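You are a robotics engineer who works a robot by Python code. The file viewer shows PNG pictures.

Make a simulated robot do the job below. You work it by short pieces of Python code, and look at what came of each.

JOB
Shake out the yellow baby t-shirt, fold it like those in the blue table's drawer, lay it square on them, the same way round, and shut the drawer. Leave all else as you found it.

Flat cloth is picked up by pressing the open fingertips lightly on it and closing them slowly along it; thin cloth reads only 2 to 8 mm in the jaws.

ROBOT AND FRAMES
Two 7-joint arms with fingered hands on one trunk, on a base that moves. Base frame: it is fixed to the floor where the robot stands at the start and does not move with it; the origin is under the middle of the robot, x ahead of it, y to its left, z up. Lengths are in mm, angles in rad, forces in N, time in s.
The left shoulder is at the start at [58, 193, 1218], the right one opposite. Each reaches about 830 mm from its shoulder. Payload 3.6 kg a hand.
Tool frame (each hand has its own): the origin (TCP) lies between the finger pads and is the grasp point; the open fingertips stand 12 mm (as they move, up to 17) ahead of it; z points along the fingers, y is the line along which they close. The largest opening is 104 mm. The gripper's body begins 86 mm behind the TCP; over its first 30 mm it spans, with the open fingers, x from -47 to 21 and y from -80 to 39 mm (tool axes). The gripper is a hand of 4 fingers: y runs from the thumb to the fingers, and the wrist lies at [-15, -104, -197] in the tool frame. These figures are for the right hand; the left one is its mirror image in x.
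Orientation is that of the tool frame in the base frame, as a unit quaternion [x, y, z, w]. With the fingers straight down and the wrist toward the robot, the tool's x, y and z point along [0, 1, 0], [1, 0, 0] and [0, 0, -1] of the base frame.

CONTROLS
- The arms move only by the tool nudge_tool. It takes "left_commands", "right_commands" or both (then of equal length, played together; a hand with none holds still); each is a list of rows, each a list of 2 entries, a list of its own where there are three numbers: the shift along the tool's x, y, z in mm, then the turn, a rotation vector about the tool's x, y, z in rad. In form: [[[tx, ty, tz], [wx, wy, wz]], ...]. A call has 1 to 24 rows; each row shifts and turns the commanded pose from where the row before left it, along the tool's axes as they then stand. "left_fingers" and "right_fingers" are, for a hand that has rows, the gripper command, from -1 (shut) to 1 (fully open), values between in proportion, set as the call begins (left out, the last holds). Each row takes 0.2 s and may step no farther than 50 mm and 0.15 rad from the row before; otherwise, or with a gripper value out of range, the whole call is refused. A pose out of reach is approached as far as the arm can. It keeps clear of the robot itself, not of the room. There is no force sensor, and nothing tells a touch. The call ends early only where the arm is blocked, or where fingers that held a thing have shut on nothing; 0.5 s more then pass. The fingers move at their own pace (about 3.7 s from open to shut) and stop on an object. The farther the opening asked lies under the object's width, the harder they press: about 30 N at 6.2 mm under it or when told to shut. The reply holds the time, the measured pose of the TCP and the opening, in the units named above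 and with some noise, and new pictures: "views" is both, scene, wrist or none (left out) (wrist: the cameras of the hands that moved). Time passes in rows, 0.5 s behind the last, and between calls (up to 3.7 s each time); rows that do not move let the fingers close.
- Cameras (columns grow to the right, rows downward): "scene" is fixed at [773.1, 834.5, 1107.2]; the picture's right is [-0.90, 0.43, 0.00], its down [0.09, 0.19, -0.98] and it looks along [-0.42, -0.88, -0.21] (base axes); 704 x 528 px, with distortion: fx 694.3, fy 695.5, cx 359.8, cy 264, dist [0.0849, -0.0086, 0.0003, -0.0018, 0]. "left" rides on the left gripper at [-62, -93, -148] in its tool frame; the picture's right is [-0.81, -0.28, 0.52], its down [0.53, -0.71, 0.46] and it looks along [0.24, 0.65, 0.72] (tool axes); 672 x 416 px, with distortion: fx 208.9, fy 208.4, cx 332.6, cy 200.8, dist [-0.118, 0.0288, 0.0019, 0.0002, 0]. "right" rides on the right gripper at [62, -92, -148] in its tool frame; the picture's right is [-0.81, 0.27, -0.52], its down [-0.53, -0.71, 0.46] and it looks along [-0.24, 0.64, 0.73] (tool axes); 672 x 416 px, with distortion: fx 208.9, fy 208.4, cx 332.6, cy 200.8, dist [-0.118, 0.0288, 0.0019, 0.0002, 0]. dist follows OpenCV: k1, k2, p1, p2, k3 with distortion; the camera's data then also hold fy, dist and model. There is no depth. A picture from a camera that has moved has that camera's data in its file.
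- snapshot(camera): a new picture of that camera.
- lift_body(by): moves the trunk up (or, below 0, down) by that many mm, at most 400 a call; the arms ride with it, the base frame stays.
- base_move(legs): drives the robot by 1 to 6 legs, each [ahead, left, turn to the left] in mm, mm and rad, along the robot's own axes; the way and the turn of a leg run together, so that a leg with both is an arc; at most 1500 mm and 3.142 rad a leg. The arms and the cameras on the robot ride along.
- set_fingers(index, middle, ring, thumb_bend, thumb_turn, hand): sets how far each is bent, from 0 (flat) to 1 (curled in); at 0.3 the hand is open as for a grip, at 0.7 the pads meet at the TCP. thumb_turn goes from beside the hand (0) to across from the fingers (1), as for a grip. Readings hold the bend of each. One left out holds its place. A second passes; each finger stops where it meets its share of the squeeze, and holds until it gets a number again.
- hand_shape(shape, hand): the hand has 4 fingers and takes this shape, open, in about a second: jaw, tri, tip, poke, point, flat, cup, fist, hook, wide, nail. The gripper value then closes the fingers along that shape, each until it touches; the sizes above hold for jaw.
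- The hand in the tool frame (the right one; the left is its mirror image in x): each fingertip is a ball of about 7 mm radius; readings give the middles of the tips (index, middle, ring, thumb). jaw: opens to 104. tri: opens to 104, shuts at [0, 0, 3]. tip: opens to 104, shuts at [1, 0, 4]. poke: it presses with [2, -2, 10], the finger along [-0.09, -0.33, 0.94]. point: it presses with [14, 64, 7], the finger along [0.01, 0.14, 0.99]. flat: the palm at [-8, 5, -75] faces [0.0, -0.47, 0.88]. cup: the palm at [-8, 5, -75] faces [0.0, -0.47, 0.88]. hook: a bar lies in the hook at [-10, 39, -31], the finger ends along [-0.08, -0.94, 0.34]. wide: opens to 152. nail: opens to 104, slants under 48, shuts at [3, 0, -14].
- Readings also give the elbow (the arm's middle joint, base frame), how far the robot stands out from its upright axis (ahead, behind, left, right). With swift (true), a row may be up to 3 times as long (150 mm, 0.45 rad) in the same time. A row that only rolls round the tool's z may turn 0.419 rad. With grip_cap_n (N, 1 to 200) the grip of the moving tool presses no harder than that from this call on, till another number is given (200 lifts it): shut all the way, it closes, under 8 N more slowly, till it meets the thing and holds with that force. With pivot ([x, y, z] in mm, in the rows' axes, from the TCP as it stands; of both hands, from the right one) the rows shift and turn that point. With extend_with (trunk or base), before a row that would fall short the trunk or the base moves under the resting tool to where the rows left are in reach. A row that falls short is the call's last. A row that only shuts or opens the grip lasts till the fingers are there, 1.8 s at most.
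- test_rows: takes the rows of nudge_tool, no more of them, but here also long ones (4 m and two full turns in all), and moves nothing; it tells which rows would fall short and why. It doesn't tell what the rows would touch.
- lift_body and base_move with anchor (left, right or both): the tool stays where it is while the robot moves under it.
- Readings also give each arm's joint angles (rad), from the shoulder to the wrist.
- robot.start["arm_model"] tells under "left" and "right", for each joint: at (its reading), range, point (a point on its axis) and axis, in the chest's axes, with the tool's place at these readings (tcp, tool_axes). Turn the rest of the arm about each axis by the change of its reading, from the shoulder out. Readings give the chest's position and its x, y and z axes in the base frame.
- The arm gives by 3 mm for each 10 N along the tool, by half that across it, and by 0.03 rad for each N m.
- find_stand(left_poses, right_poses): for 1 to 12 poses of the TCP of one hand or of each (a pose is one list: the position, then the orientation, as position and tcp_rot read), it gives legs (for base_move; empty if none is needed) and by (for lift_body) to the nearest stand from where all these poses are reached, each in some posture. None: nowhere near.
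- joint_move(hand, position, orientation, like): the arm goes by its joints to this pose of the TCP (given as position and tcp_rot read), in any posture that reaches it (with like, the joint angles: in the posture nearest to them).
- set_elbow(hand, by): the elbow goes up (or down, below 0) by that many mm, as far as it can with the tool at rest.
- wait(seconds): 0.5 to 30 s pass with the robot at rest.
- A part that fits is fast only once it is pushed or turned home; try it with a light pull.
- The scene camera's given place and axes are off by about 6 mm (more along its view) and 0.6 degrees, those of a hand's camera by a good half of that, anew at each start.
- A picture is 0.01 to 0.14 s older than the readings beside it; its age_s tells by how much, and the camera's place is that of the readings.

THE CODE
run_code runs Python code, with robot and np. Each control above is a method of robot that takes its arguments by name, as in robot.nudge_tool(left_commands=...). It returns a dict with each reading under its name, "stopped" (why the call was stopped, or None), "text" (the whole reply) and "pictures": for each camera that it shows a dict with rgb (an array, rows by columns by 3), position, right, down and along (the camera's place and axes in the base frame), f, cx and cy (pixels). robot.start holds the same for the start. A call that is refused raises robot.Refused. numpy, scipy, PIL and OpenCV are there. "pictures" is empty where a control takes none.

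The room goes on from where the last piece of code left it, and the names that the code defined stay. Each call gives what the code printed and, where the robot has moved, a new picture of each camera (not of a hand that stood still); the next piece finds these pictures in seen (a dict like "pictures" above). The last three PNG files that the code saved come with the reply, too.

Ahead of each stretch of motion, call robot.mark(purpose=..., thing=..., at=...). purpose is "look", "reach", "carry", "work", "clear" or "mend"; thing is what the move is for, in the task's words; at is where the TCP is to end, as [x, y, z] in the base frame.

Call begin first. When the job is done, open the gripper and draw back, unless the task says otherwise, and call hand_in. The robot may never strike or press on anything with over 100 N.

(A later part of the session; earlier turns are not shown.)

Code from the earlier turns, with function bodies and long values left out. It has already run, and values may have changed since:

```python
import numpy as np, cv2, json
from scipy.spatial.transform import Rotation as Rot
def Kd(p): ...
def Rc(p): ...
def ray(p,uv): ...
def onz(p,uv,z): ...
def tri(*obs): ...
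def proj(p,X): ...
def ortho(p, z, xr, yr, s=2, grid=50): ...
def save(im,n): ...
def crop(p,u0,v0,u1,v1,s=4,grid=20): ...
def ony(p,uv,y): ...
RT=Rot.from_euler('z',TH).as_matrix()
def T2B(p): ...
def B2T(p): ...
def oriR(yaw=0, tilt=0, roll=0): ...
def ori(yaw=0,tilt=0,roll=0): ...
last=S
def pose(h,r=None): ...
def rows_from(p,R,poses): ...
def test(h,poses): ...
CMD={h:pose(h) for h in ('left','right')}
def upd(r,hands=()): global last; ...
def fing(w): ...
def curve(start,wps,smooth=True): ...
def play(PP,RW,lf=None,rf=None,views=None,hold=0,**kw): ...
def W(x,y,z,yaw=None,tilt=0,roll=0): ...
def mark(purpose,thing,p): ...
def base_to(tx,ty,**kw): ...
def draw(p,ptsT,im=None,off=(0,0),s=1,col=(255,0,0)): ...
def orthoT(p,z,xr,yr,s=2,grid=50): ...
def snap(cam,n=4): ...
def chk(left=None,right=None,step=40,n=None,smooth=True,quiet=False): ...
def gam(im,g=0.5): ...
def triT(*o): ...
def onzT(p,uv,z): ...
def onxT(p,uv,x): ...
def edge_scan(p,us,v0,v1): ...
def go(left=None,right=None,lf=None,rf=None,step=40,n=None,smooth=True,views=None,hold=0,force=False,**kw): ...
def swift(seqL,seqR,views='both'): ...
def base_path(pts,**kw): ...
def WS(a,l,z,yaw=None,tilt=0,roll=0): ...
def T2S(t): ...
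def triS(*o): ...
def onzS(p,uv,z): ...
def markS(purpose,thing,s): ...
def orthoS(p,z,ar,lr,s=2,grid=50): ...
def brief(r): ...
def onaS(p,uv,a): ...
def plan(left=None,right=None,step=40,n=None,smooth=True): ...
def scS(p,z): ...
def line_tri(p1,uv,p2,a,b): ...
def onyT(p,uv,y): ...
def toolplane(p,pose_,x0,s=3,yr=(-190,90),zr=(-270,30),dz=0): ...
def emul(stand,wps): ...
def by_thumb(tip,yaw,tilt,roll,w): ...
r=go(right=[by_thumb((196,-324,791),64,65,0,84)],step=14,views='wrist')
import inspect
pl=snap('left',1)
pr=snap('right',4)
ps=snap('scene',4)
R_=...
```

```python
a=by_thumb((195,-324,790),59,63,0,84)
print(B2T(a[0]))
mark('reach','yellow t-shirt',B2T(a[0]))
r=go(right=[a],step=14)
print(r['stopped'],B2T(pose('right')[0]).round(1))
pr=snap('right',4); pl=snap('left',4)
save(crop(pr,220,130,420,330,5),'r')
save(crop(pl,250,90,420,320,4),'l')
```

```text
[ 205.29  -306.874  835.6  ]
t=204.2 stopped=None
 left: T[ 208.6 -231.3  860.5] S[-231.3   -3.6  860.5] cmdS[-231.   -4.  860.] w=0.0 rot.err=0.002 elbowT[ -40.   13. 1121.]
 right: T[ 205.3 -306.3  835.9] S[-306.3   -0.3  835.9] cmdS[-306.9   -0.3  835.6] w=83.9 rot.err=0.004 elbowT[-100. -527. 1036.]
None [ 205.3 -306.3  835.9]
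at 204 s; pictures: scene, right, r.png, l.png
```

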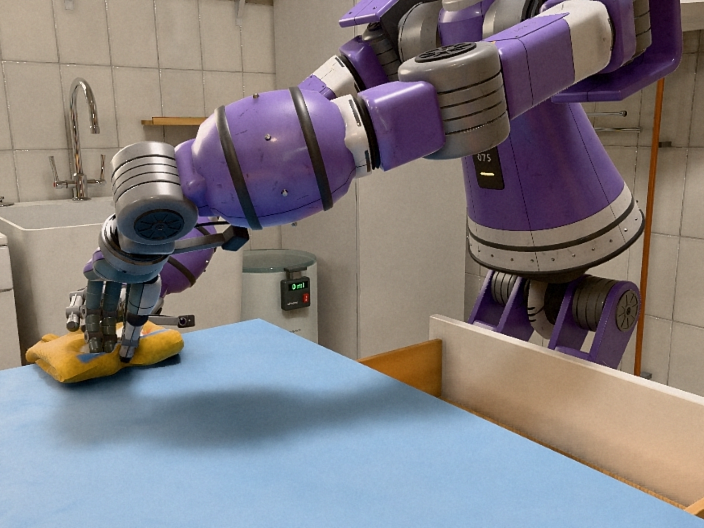

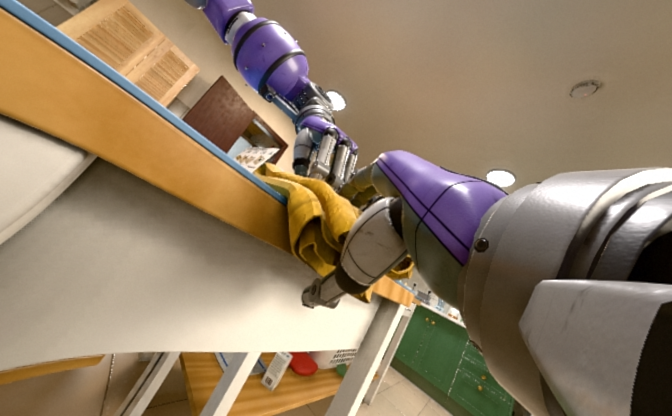

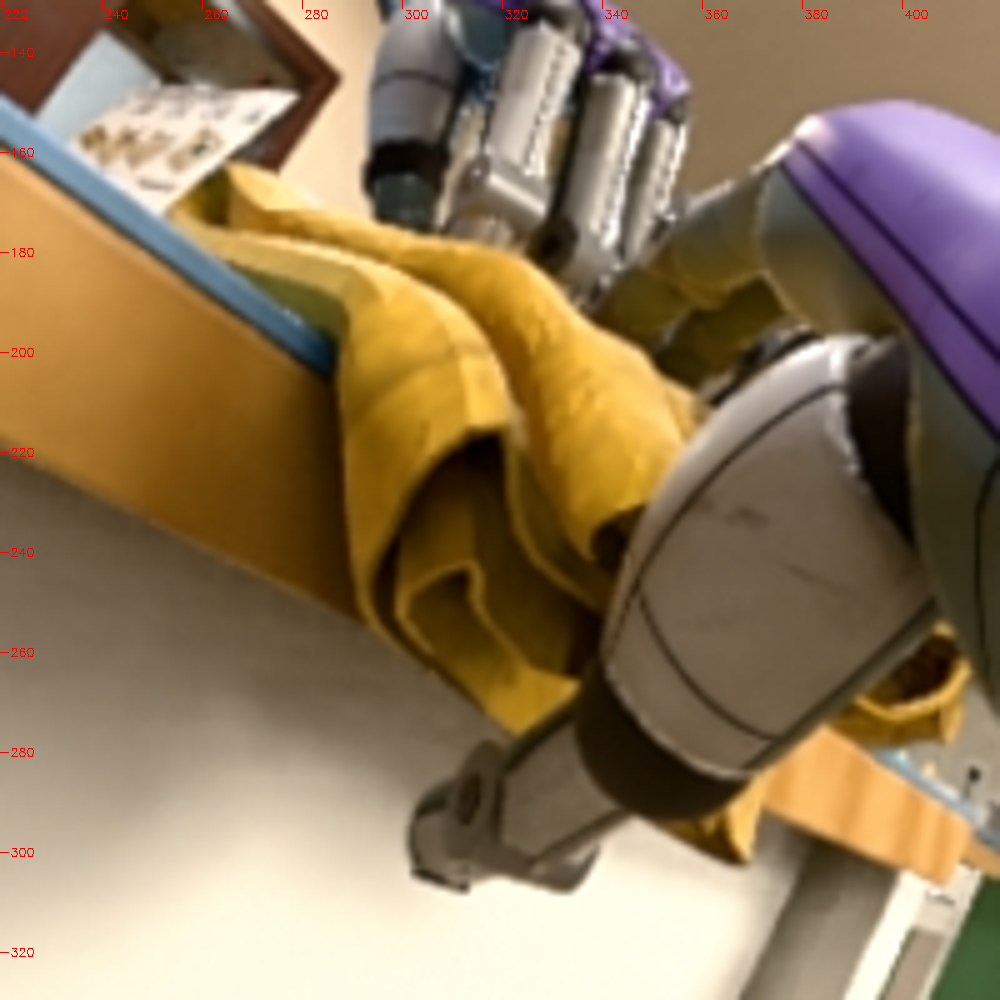

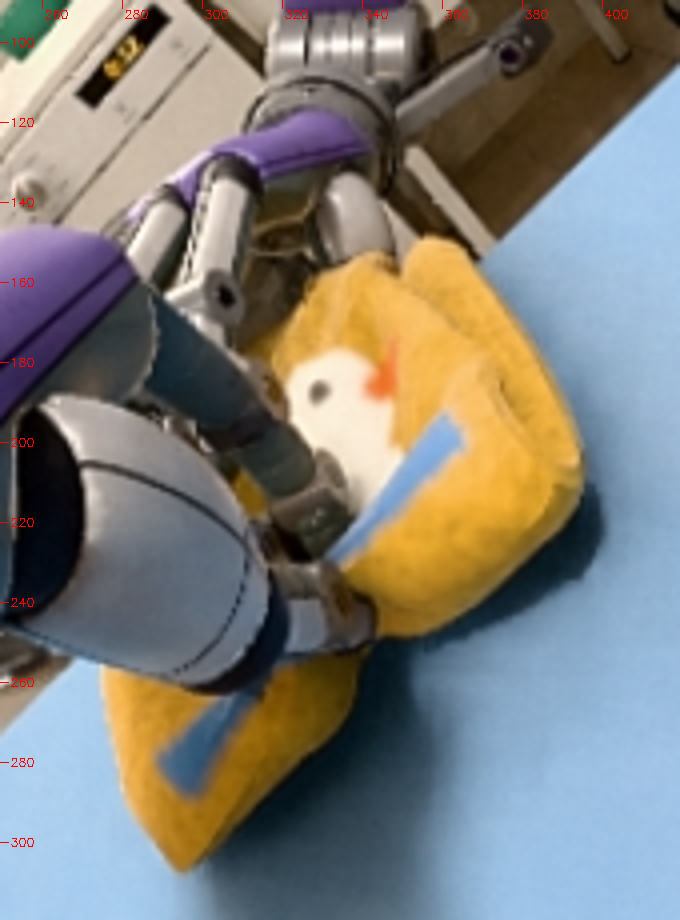

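```python
mark('reach','yellow t-shirt',(197,-323,853))
r=go(right=[W(197,-323,853,59,63,0)],rf=0,n=13,smooth=False,hold=4)
print(r['stopped'],r['right_grip_width'],r['right_fingertips'],r['right_bend'])
pr=snap('right',4); pl=snap('left',4)
save(crop(pr,220,130,420,330,5),'r')
save(crop(pl,250,90,420,320,4),'l')
```

```text
t=208.1 stopped=None
 left: T[ 208.3 -231.4  860.6] S[-231.4   -3.3  860.6] cmdS[-231.   -4.  860.] w=0.0 rot.err=0.002 elbowT[ -39.   14. 1121.]
 right: T[ 197.7 -322.8  855.8] S[-322.8    7.3  855.8] cmdS[-323.    8.  853.] w=0.0 rot.err=0.008 elbowT[-103. -561. 1056.]
None 0.0 [[7.4, 6.0, 5.1], [-11.5, 5.0, 6.1], [-28.1, 2.4, 2.5], [0.4, -13.5, 3.2]] [0.67, 0.69, 0.71, 0.67, 1.0]
at 209 s; pictures: scene, right, r.png, l.png
```

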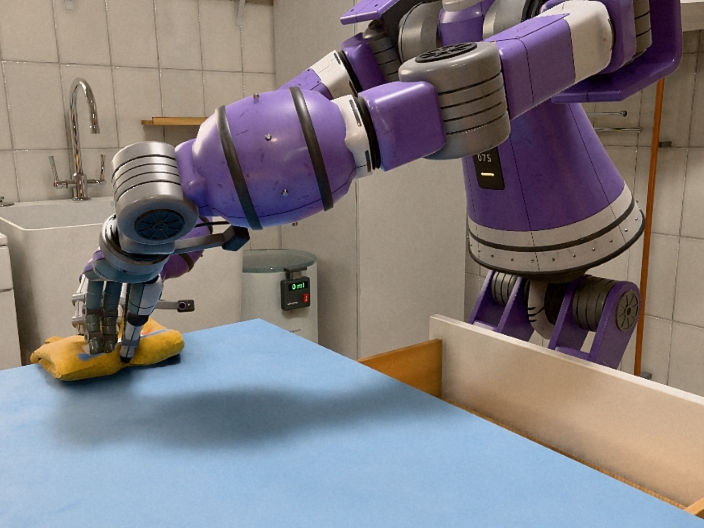

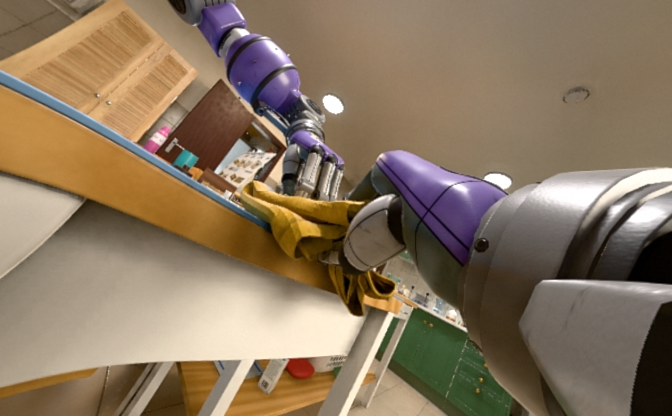

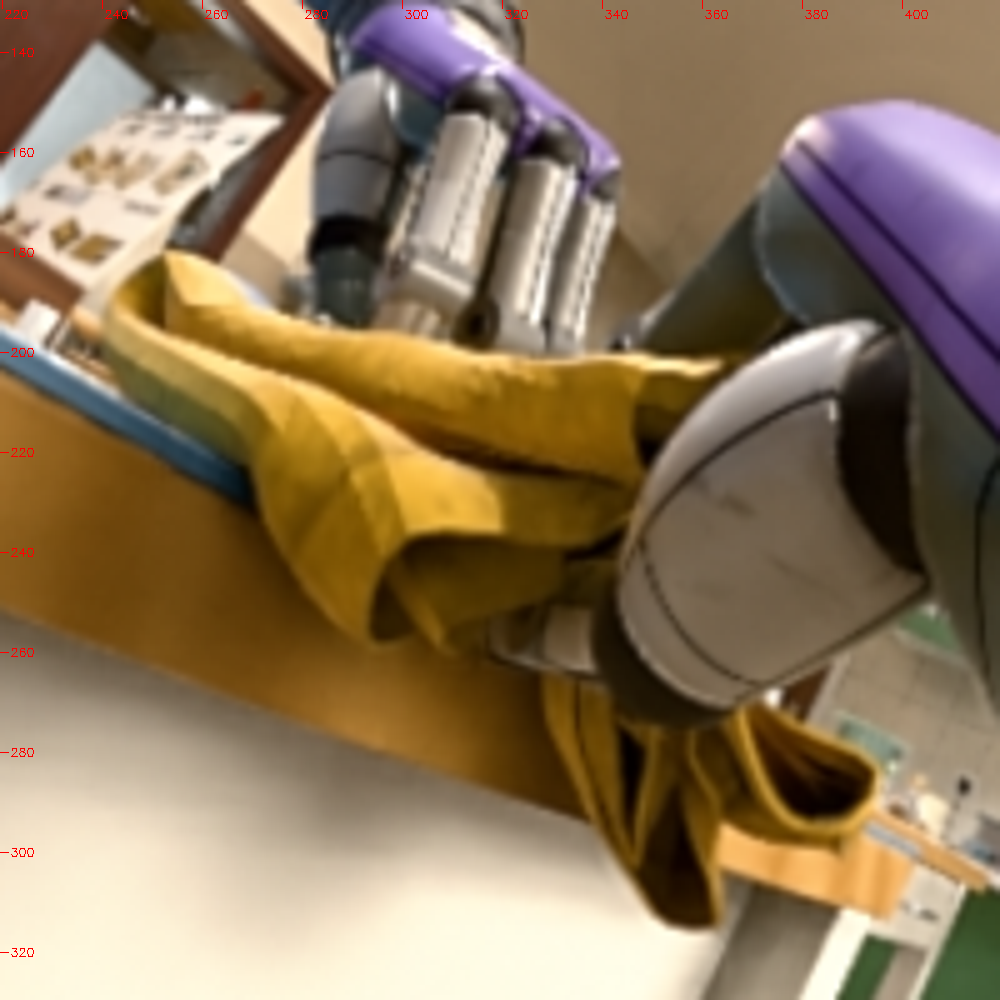

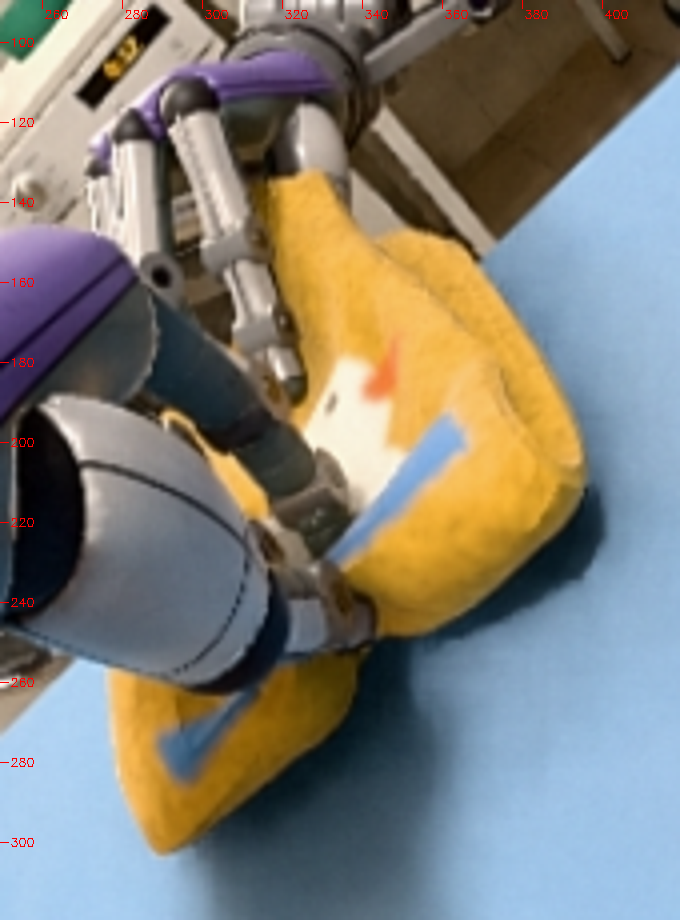

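```python
def spheres(h,w=0):
    o=w/2
    S=[(6,7+o,4,7),(-11,7+o,4,7),(-27,8+o,0,7),(0,-8-o,3,7),(0,-20-o*.75,-20,9),(5,-26-o*.45,-48,14),(5,-40,-85,20),(-12,-62,-140,42),(-15,-104,-197,55),(62,-92,-148,20),(30,-80,-145,12)]
    for x in (10,-11,-33): S+=[(x,25+o*.8,-13,8),(x,40+o*.55,-33,9),(x*1.05,37+o*.3,-58,9),(x*1.05,32,-85,12),(x,3,-104,14),(x,-25,-115,18)]
    S=np.array(S,float)
    if h=='left': S[:,0]*=-1
    return S
BOX={'top':((1,-314,805),(485,311,836)),'rwall':((-275,-236,660),(200,-222,778)),'lwall':((-275,222,660),(200,236,778)),'front':((-293,-250,660),(-274,250,802)),'stack':((-95,-140,680),(65,32,719))}
def wsph(h,wp,w=0):
    S=spheres(h,w); p=B2T(wp[0]); R=RT.T@wp[1]
    return S[:,:3]@R.T+p,S[:,3]
def clear(h,wp,w=0):
    C,rad=wsph(h,wp,w); out={}
    for k,(lo,hi) in BOX.items():
        d=np.linalg.norm(np.maximum(0,np.maximum(np.array(lo)-C,C-np.array(hi))),axis=1)-rad
        out[k]=(int(d.min()),int(d.argmin()))
    return out
def between(wl,wr,a=0,b=0):
    C,r1=wsph('left',wl,a); D,r2=wsph('right',wr,b)
    return round((np.linalg.norm(C[:,None]-D[None],axis=2)-r1[:,None]-r2[None]).min())
print('now',between(CMD['left'],CMD['right']))
for yaw,tilt,roll in ((-85,8,30),(-85,15,30),(-85,15,35),(-75,15,30),(-75,20,25),(-65,20,25)):
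    wl=W(-25,12,742,yaw,tilt,roll); print('L',yaw,tilt,roll,clear('left',wl,20),chk(left=[W(100,-100,900,-90,10,15),W(-90,12,880,yaw,tilt,roll),W(-90,12,785,yaw,tilt,roll),wl],quiet=True))
for yaw,tilt,roll in ((71,45,0),(71,45,-20),(71,35,-25),(60,45,-10),(60,40,-20),(60,30,-25),(50,45,0),(50,40,-10),(71,25,-35)):
    wr=W(-14.5,-80,738,yaw,tilt,roll); print('R',yaw,tilt,roll,clear('right',wr,20),between(W(-25,12,742,-85,15,30),wr,20,20),chk(right=[W(90,-200,900,62,55,0),W(-80,-80,880,yaw,tilt,roll),W(-80,-80,785,yaw,tilt,roll),wr],quiet=True))
```

```text
now 39
L -85 8 30 {'top': (9, 24), 'rwall': (182, 12), 'lwall': (99, 8), 'front': (101, 9), 'stack': (11, 3)} True
L -85 15 30 {'top': (9, 24), 'rwall': (187, 12), 'lwall': (75, 8), 'front': (105, 9), 'stack': (9, 3)} True
L -85 15 35 {'top': (13, 24), 'rwall': (186, 12), 'lwall': (70, 8), 'front': (99, 9), 'stack': (9, 3)} True
L -75 15 30 {'top': (4, 24), 'rwall': (182, 12), 'lwall': (84, 8), 'front': (87, 9), 'stack': (9, 3)} True
L -75 20 25 {'top': (1, 24), 'rwall': (187, 12), 'lwall': (68, 8), 'front': (95, 9), 'stack': (7, 3)} True
L -65 20 25 {'top': (-1, 24), 'rwall': (184, 12), 'lwall': (78, 8), 'front': (79, 9), 'stack': (7, 3)} True
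R 71 45 0 {'top': (-12, 26), 'rwall': (-26, 7), 'lwall': (277, 11), 'front': (125, 9), 'stack': (-2, 3)} 27 True
R 71 45 -20 {'top': (-5, 24), 'rwall': (-23, 7), 'lwall': (273, 11), 'front': (116, 9), 'stack': (-1, 3)} 20 True
R 71 35 -25 {'top': (-3, 24), 'rwall': (-1, 9), 'lwall': (265, 12), 'front': (106, 9), 'stack': (0, 3)} 11 True
R 60 45 -10 {'top': (-6, 25), 'rwall': (-18, 7), 'lwall': (274, 11), 'front': (95, 9), 'stack': (-2, 3)} 21 True
R 60 40 -20 {'top': (-4, 24), 'rwall': (-8, 8), 'lwall': (267, 12), 'front': (90, 8), 'stack': (-1, 3)} 12 True
R 60 30 -25 {'top': (-2, 24), 'rwall': (18, 8), 'lwall': (257, 12), 'front': (83, 9), 'stack': (1, 3)} 4 True
R 50 45 0 {'top': (-9, 25), 'rwall': (-24, 8), 'lwall': (276, 11), 'front': (79, 8), 'stack': (-2, 3)} 26 True
R 50 40 -10 {'top': (-6, 25), 'rwall': (-9, 8), 'lwall': (270, 12), 'front': (73, 8), 'stack': (-1, 3)} 17 True
R 71 25 -35 {'top': (1, 24), 'rwall': (18, 9), 'lwall': (255, 12), 'front': (92, 9), 'stack': (3, 3)} 3 True
at 209 s; pictures: scene
```

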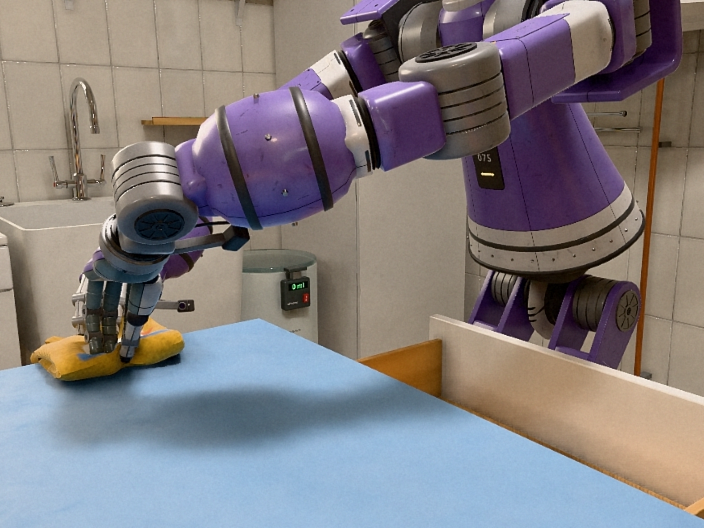

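```python
RL0=RT.T@CMD['left'][1]; RR0=RT.T@CMD['right'][1]
def rx(a): return Rot.from_euler('x',a,degrees=True).as_matrix()
def ry(a): return Rot.from_euler('y',a,degrees=True).as_matrix()
def rz(a): return Rot.from_euler('z',a,degrees=True).as_matrix()
# packet frame: long axis along y (now -6 deg, goal +6.5 deg)
def PR(p,turn,rho,dl,tw=0):  # right; dl>0 steeper
    return (T2B(p),RT@rz(-6+turn)@ry(-rho)@rx(-dl)@rz(tw)@rz(6)@RR0)
def PL(p,turn,rho,dl,tw=0):  # left; dl>0 flatter
    return (T2B(p),RT@rz(-6+turn)@ry(-rho)@rx(-dl)@rz(tw)@rz(6)@RL0)
print((RT.T@PR((0,0,0),12,0,20)[1]).round(2)); print((RT.T@PL((0,0,0),12,25,10)[1]).round(2))
for rho,dl in ((25,12),(25,20),(30,20)):
    wl=PL((-25,12,742),12.5,rho,dl); print('L',rho,dl,clear('left',wl,24))
wl=PL((-25,12,742),12.5,27,18)
for rho in (15,25,35):
  for dl in (20,30,38):
   for tw in (0,):
    wr=PR((-15,-80,738),12.5,rho,dl,tw); c=clear('right',wr,24); print('R',rho,dl,tw,c['top'],c['rwall'],c['front'],c['stack'],between(wl,wr,0,24),between(wl,wr,0,0))
```

```text
[[-0.94  0.12  0.31]
 [ 0.3   0.71  0.64]
 [-0.14  0.7  -0.7 ]]
[[ 0.83 -0.06  0.55]
 [ 0.09 -0.96 -0.25]
 [ 0.55  0.26 -0.8 ]]
L 25 12 {'top': (11, 24), 'rwall': (188, 12), 'lwall': (55, 8), 'front': (102, 9), 'stack': (7, 3)}
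L 25 20 {'top': (13, 24), 'rwall': (195, 12), 'lwall': (26, 8), 'front': (109, 9), 'stack': (5, 3)}
L 30 20 {'top': (16, 23), 'rwall': (194, 12), 'lwall': (21, 8), 'front': (106, 9), 'stack': (6, 3)}
R 15 20 0 (-2, 24) (-38, 7) (121, 9) (-4, 3) 38 42
R 15 30 0 (-1, 24) (-15, 7) (114, 9) (-1, 3) 29 34
R 15 38 0 (0, 24) (-5, 9) (109, 9) (0, 3) 22 27
R 25 20 0 (8, 24) (-39, 7) (123, 9) (-3, 3) 37 41
R 25 30 0 (9, 24) (-26, 7) (111, 8) (-1, 3) 27 33
R 25 38 0 (9, 24) (-8, 8) (98, 8) (0, 3) 21 27
R 35 20 0 (13, 23) (-39, 7) (125, 8) (-2, 3) 37 41
R 35 30 0 (14, 23) (-29, 7) (103, 8) (0, 3) 28 33
R 35 38 0 (15, 23) (-25, 8) (86, 8) (0, 3) 21 27
at 209 s; pictures: none, as the robot has not moved
```

```python
wl=PL((-25,12,742),12.5,24,19)
print(clear('left',wl,24))
for rho in (15,20,25):
  for dl in (42,48,54):
   for tw in (0,-12,12):
    wr=PR((-15,-80,741),12.5,rho,dl,tw); c=clear('right',wr,24); print('R',rho,dl,tw,c['top'],c['rwall'],c['front'],c['stack'],between(wl,wr,0,24),between(wl,wr,0,0), wsph('right',wr)[0][8].round(0))
```

```text
{'top': (12, 24), 'rwall': (194, 12), 'lwall': (30, 8), 'front': (109, 9), 'stack': (5, 3)}
R 15 42 0 (0, 24) (0, 9) (107, 9) (4, 3) 19 25 [-110. -249.  852.]
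R 15 42 -12 (3, 24) (-5, 8) (73, 8) (3, 3) 17 23 [-148. -237.  828.]
R 15 42 12 (-2, 24) (7, 9) (133, 9) (4, 3) 22 27 [ -68. -253.  872.]
R 15 48 0 (0, 24) (10, 9) (103, 9) (6, 3) 15 21 [-115. -234.  868.]
R 15 48 -12 (4, 24) (8, 8) (72, 8) (5, 3) 14 19 [-153. -224.  841.]
R 15 48 12 (0, 24) (21, 9) (130, 9) (6, 3) 17 23 [ -74. -238.  888.]
R 15 54 0 (2, 24) (23, 9) (99, 9) (7, 3) 12 18 [-121. -218.  881.]
R 15 54 -12 (5, 24) (21, 8) (72, 8) (7, 3) 11 17 [-158. -209.  854.]
R 15 54 12 (2, 25) (36, 9) (127, 9) (8, 3) 14 20 [ -79. -220.  902.]
R 20 42 0 (4, 24) (-1, 9) (104, 9) (4, 3) 19 25 [-119. -250.  842.]
R 20 42 -12 (9, 24) (-18, 8) (64, 8) (3, 3) 17 22 [-155. -238.  815.]
R 20 42 12 (0, 24) (-3, 9) (128, 9) (5, 3) 21 27 [ -79. -254.  865.]
R 20 48 0 (4, 24) (6, 9) (99, 9) (6, 3) 15 21 [-126. -235.  857.]
R 20 48 -12 (9, 24) (-5, 8) (60, 8) (5, 3) 13 19 [-161. -225.  828.]
R 20 48 12 (1, 24) (11, 9) (123, 9) (6, 3) 16 23 [ -86. -239.  881.]
R 20 54 0 (5, 24) (17, 9) (94, 9) (7, 3) 12 18 [-133. -219.  870.]
R 20 54 -12 (9, 24) (7, 8) (58, 8) (6, 3) 11 17 [-167. -211.  840.]
R 20 54 12 (3, 24) (25, 9) (118, 9) (8, 3) 13 19 [ -93. -222.  895.]
R 25 42 0 (9, 24) (-1, 9) (94, 8) (4, 3) 18 24 [-127. -251.  831.]
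R 25 42 -12 (10, 23) (-32, 8) (58, 8) (3, 3) 16 23 [-160. -239.  801.]
R 25 42 12 (5, 24) (-14, 9) (124, 9) (5, 3) 20 26 [ -89. -255.  857.]
R 25 48 0 (9, 24) (6, 9) (90, 8) (6, 3) 14 21 [-136. -236.  845.]
R 25 48 -12 (11, 23) (-19, 8) (51, 8) (5, 3) 13 19 [-168. -226.  813.]
R 25 48 12 (5, 24) (0, 9) (118, 9) (6, 3) 16 22 [ -98. -240.  872.]
R 25 54 0 (9, 24) (15, 9) (87, 8) (7, 3) 12 18 [-143. -220.  858.]
R 25 54 -12 (13, 23) (-7, 8) (46, 8) (6, 3) 11 18 [-175. -211.  825.]
R 25 54 12 (6, 24) (15, 9) (112, 9) (8, 3) 13 19 [-106. -223.  886.]
at 209 s; pictures: none, as the robot has not moved
```

```python
wl=PL((-27,10,746),12.5,24,21); wr=PR((-18,-77,749),12.5,24,46)
print(clear('left',wl),clear('right',wr),between(wl,wr))
L=[PL((208,-231,885),0,0,2),PL((190,-215,922),3,0,10)]
Rr=[PR((197,-321.5,879),0,0,5),PR((183,-304,918),3,0,20)]
mark('carry','yellow t-shirt',(-18,-77,749))
r=go(left=L,right=Rr,step=14)
ps=snap('scene',4); pr=snap('right',4); pl=snap('left',4)
save(crop(ps,0,220,260,420,4),'s')
save(crop(pr,200,130,440,370,4),'r')
save(crop(pl,230,110,450,350,4),'l')
```

```text
{'top': (13, 24), 'rwall': (200, 12), 'lwall': (28, 8), 'front': (108, 9), 'stack': (14, 3)} {'top': (9, 23), 'rwall': (6, 9), 'lwall': (261, 12), 'front': (93, 8), 'stack': (18, 3)} 18
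t=210.8 stopped=None
 left: T[ 190.5 -215.3  922.5] S[-215.3   14.5  922.5] cmdS[-215.   15.  922.] w=0.0 rot.err=0.006 elbowT[ -56.   85. 1132.]
 right: T[ 182.8 -304.3  917.5] S[-304.3   22.2  917.5] cmdS[-304.   22.  918.] w=0.0 rot.err=0.004 elbowT[-105. -625. 1155.]
at 212 s; pictures: scene, right, left, s.png, r.png, l.png
```

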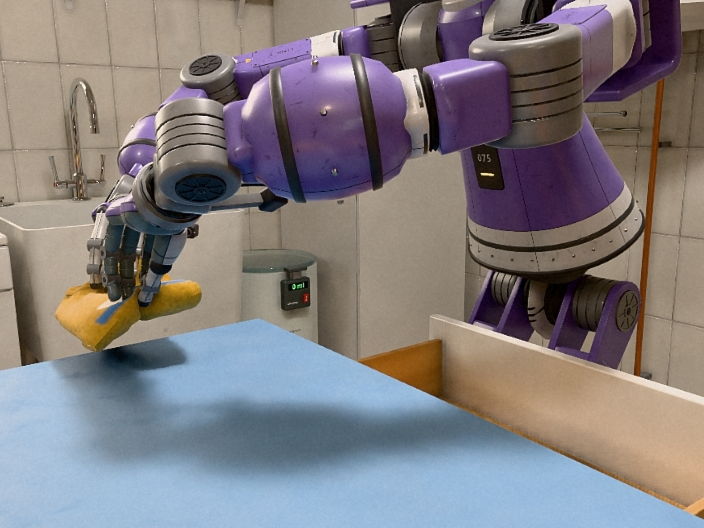

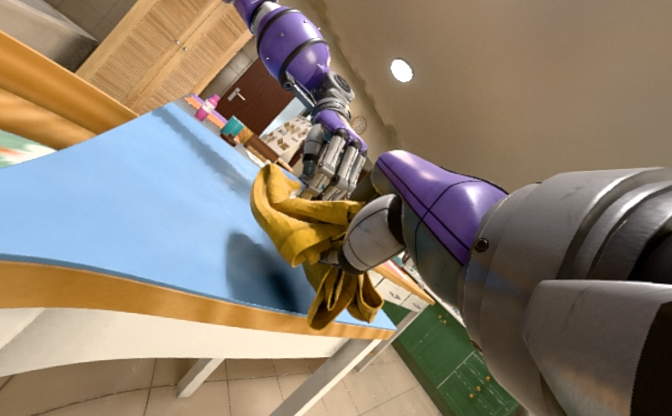

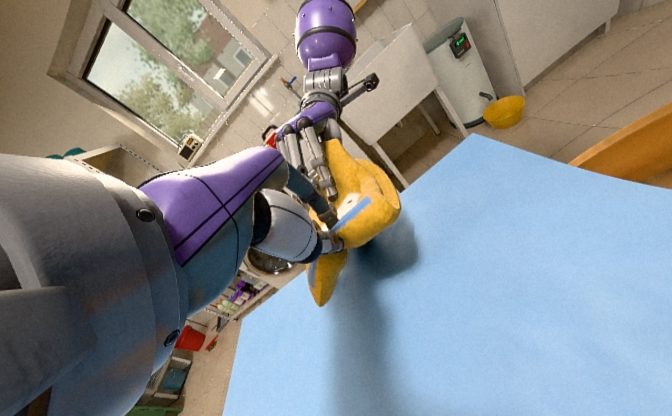

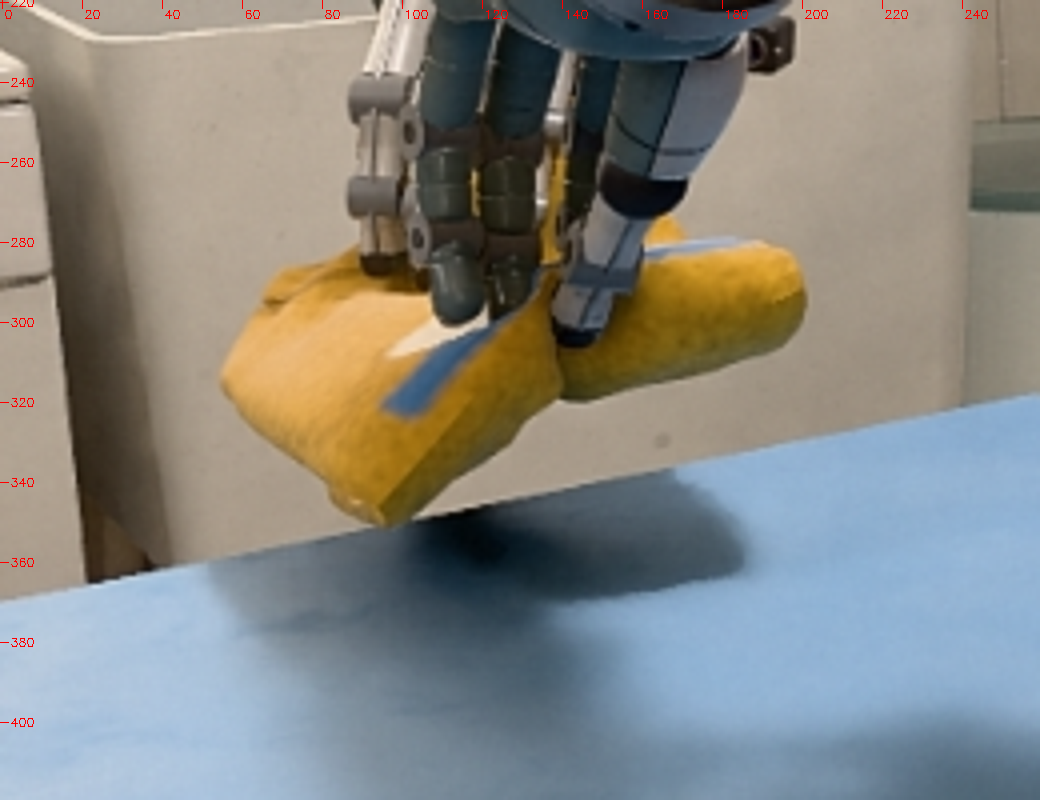

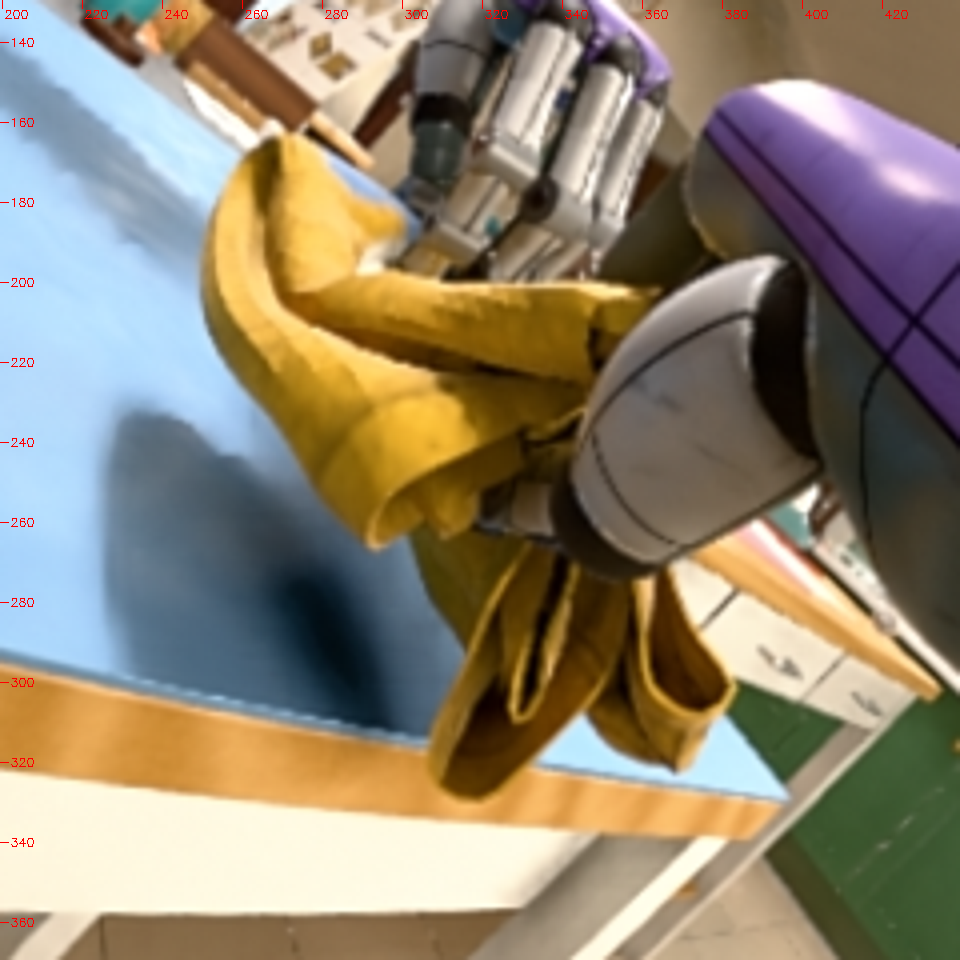

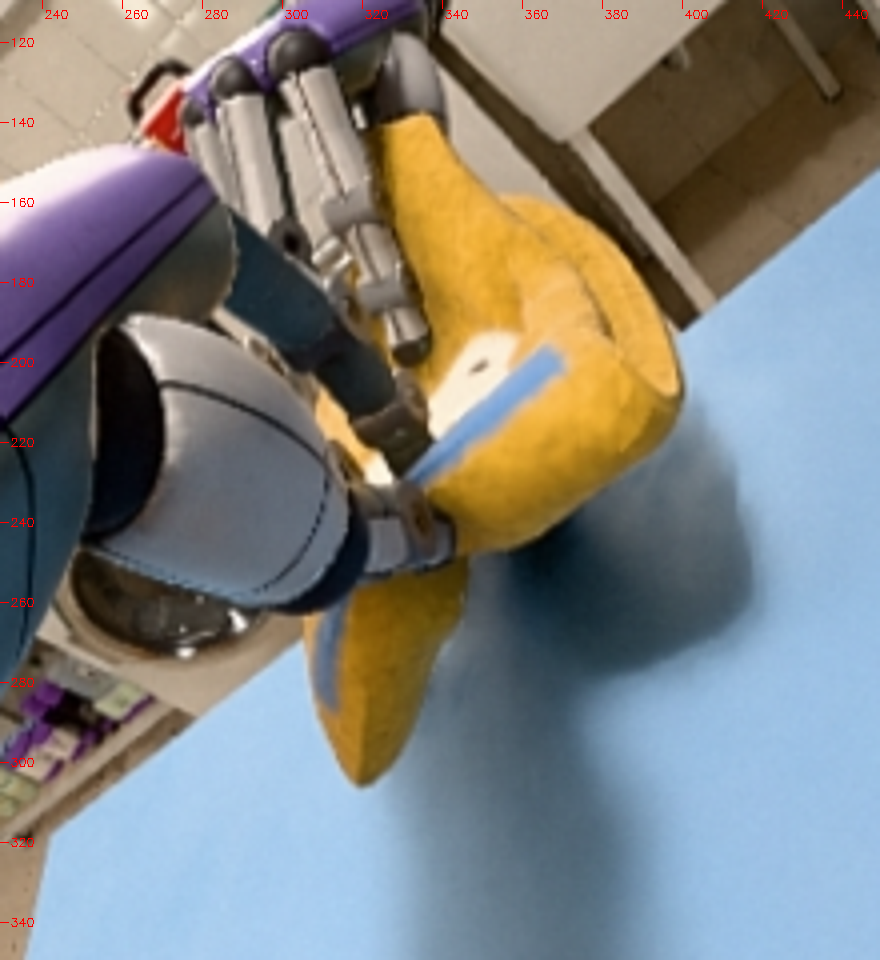

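```python
def pair(c,turn,rho,dll,dlr,d=88,dz=2):
    u=rz(-6+turn)@np.array([0,1.,0]); c=np.array(c,float)
    return PL(c+u*d/2-[0,0,dz/2],turn,rho,dll),PR(c-u*d/2+[0,0,dz/2],turn,rho,dlr)
P=[pair((70,-150,930),7,10,14,30,89,-2),pair((-65,-55,915),11,20,19,41),pair((-95,-42,860),12.5,24,21,46,87),pair((-92,-41,800),12.5,24,21,46,87)]
for a,b in P: print(clear('left',a)['top'],clear('right',b)['top'],between(a,b))
Pin=[pair((-55,-37,775),12.5,24,21,46,87),pair((-22,-33.5,748),12.5,24,21,46,87)]
print(chk(left=[a for a,b in P+Pin],right=[b for a,b in P+Pin]))
r=go(left=[a for a,b in P],right=[b for a,b in P],step=24)
ps=snap('scene',4); pr=snap('right',4); pl=snap('left',4)
save(crop(ps,300,220,600,460,3),'s')
save(crop(pr,140,60,500,400,3),'r')
save(crop(pl,180,60,540,400,3),'l')
```

```text
(82, 3) (79, 3) 26
(91, 3) (88, 3) 20
(82, 2) (77, 2) 18
(69, 2) (61, 2) 18
15 rows: ['every row is in reach']
True
t=217.1 stopped=None
 left: T[-96.2   1.9 799.2] S[  1.9 301.2 799.2] cmdS[  2.2 301.9 799. ] w=0.0 rot.err=0.008 elbowT[-448.  159.  996.]
 right: T[-87.1 -84.  801. ] S[-84.  292.1 801. ] cmdS[-84.2 292.1 801. ] w=0.0 rot.err=0.009 elbowT[-318. -512.  917.]
at 218 s; pictures: scene, right, left, s.png, r.png, l.png
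```

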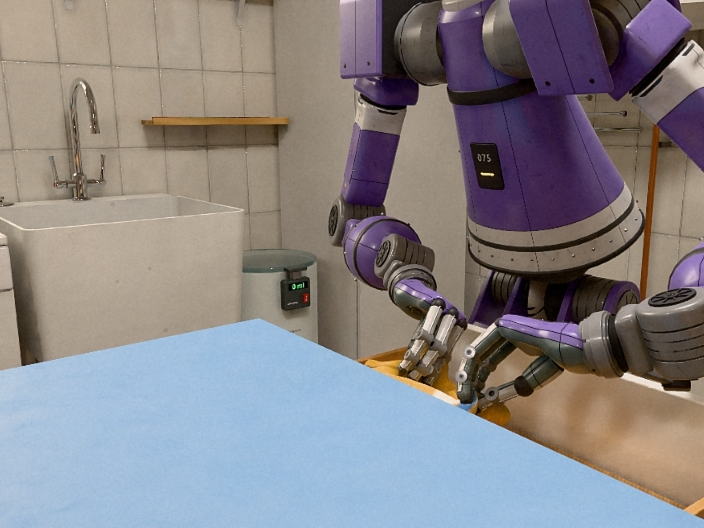

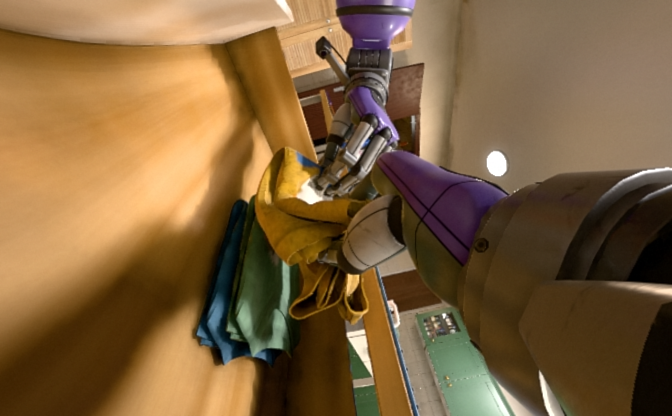

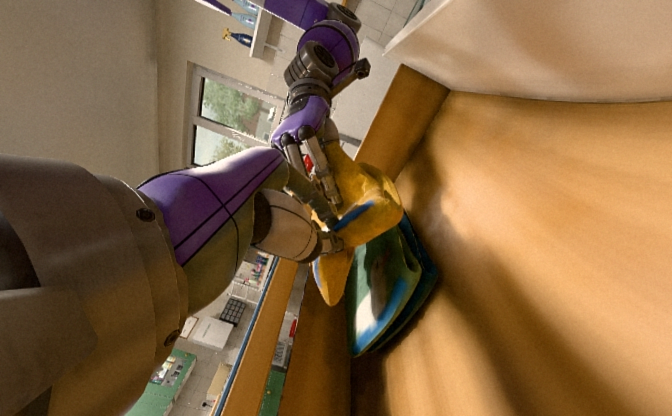

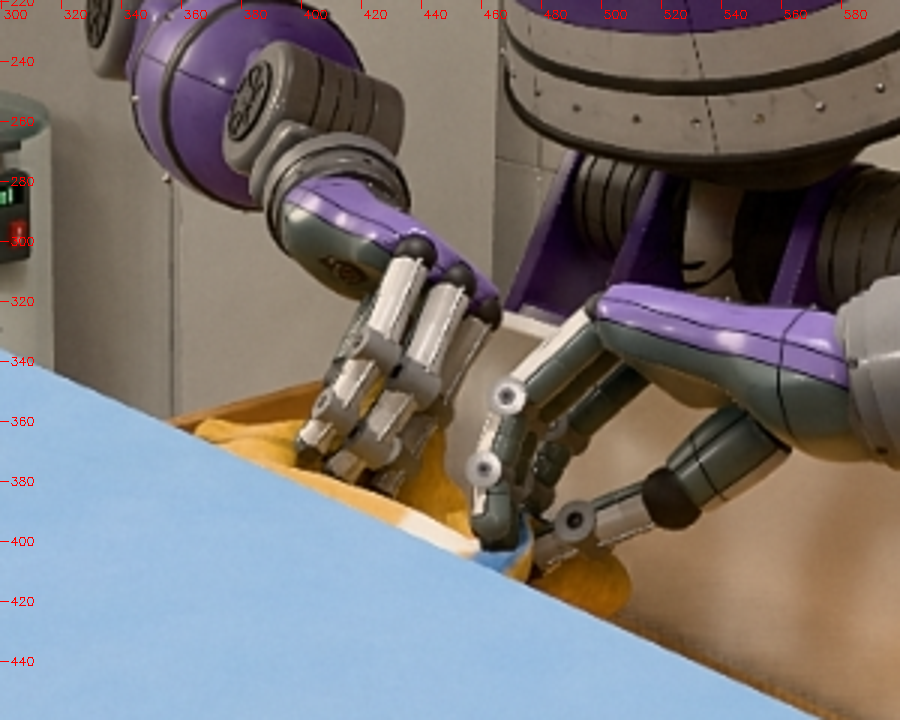

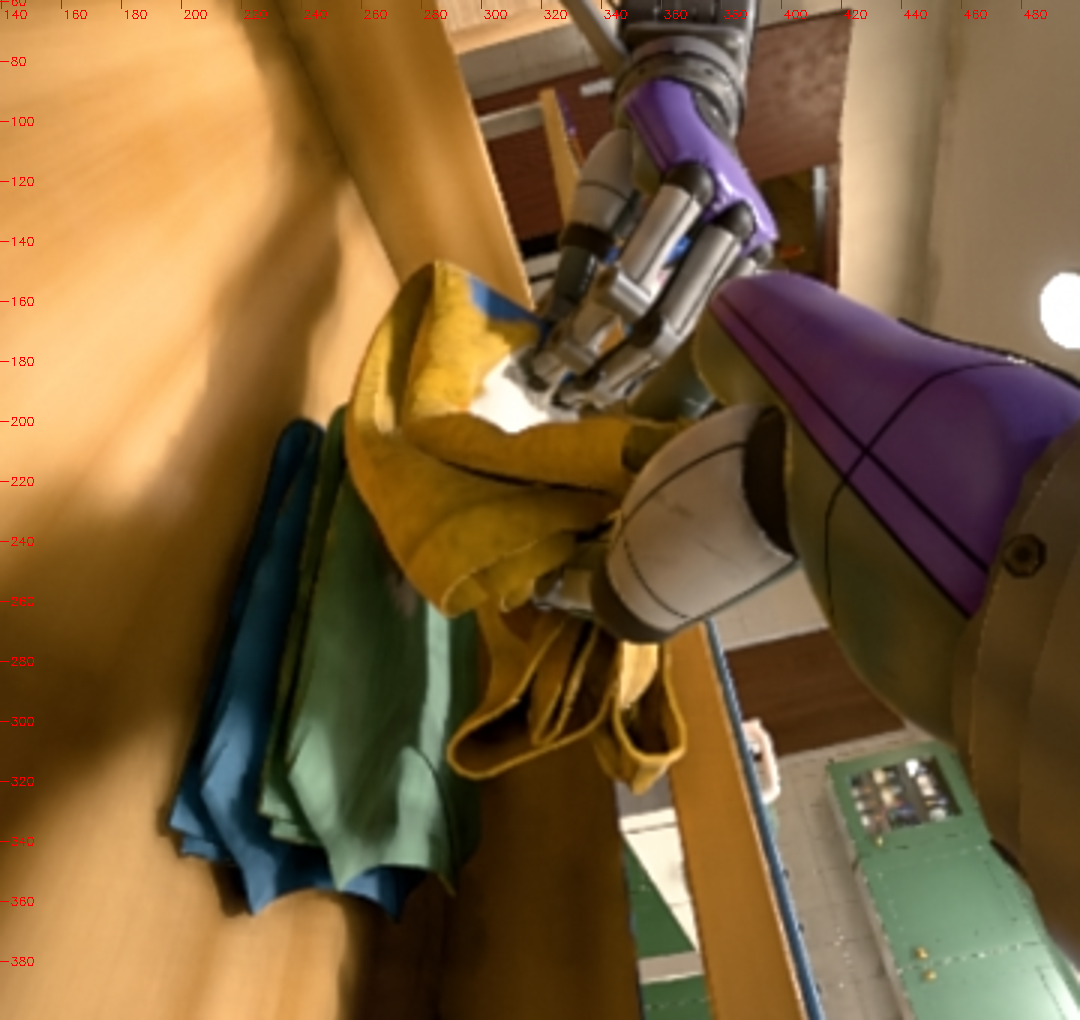

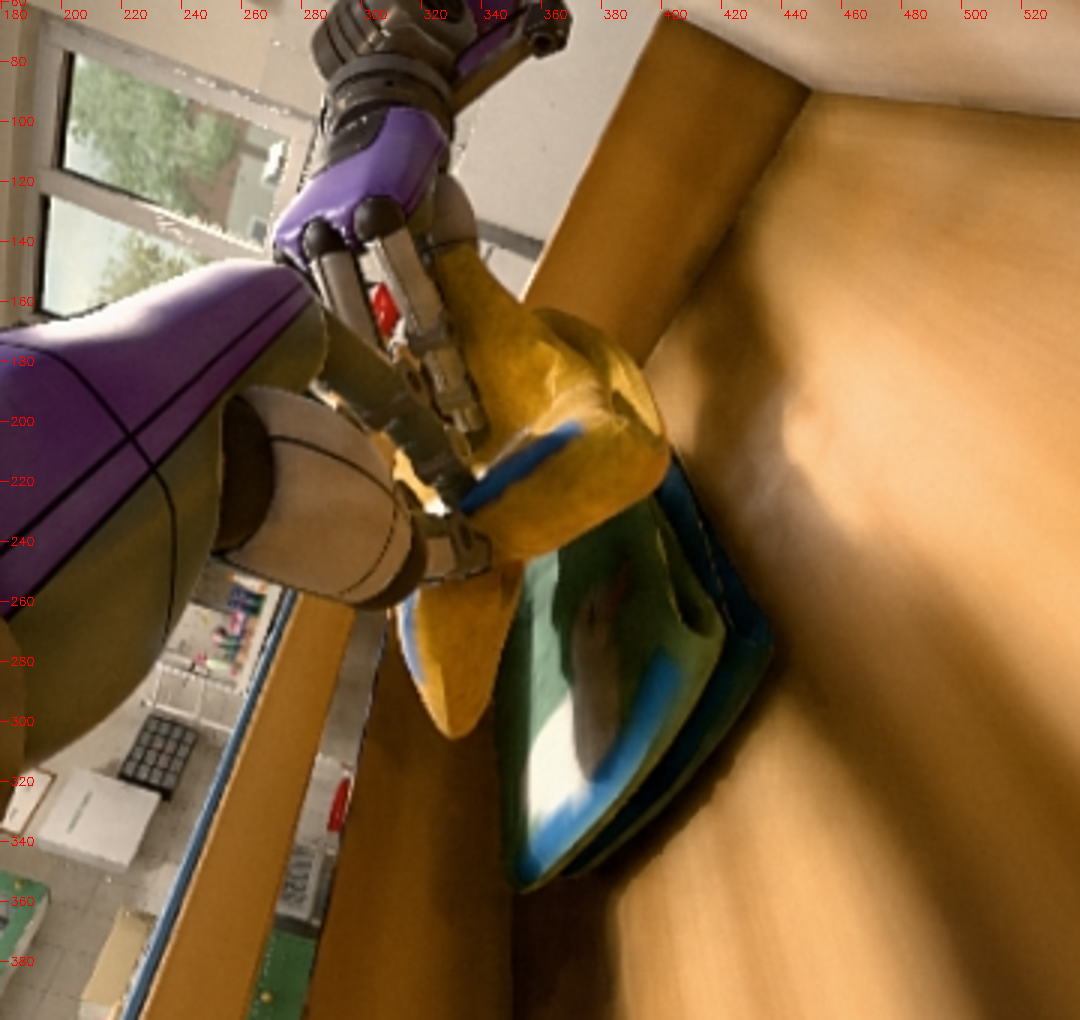

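```python
import cv2
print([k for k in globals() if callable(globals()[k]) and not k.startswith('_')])
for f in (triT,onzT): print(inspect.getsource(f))
def projT(p,X):
    X=np.atleast_2d(np.array(X,float)); B=np.array([T2B(x) for x in X])-np.array(p['position'])
    Rm=np.array([p['right'],p['down'],p['along']]); C=B@Rm.T
    K=np.array([[p['f'],0,p['cx']],[0,p.get('fy',p['f']),p['cy']],[0,0,1]])
    uv,_=cv2.projectPoints(C,np.zeros(3),np.zeros(3),K,np.array(p['dist'],float)); return uv[:,0]
def overlay(p,lines,box,s=3):
    u0,v0,u1,v1=box; im=cv2.resize(p['rgb'][v0:v1,u0:u1],None,fx=s,fy=s,interpolation=cv2.INTER_CUBIC)
    im=(255*(im/255.)**0.7).astype(np.uint8)
    for pts,col in lines:
        pts=np.array(pts,float); X=np.concatenate([np.linspace(a,b,15) for a,b in zip(pts[:-1],pts[1:])])
        uv=(projT(p,X)-[u0,v0]+.5)*s-.5
        cv2.polylines(im,[uv.round().astype(np.int32)],False,col,1,cv2.LINE_AA)
    return im
LINES=[([(1,-200,805),(1,150,805)],(255,0,0)),([(1,-200,836),(1,150,836)],(255,0,0)),
 ([(-97,10,715),(-82,-137,715),(68,-110,715),(43,30,715),(-97,10,715)],(255,0,255)),([(-274,-222,777),(0,-222,777)],(0,255,255)),([(-274,222,777),(0,222,777)],(0,255,255))]
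save(overlay(pr,LINES,(140,20,500,416)),'r'); save(overlay(pl,LINES,(180,40,540,416)),'l')
```

```text
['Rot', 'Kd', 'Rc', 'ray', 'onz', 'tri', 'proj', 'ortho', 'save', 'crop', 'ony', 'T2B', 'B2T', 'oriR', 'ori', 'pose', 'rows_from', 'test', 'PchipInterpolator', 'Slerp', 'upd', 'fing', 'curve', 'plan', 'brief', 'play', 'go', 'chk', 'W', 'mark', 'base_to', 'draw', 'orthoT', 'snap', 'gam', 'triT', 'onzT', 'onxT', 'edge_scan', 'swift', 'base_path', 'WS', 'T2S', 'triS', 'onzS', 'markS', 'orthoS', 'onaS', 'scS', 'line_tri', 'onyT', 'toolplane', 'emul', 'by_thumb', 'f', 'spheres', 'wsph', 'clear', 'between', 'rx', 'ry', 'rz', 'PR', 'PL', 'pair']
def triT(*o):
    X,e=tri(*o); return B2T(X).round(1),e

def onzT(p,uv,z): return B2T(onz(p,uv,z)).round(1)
at 218 s; pictures: r.png, l.png
```

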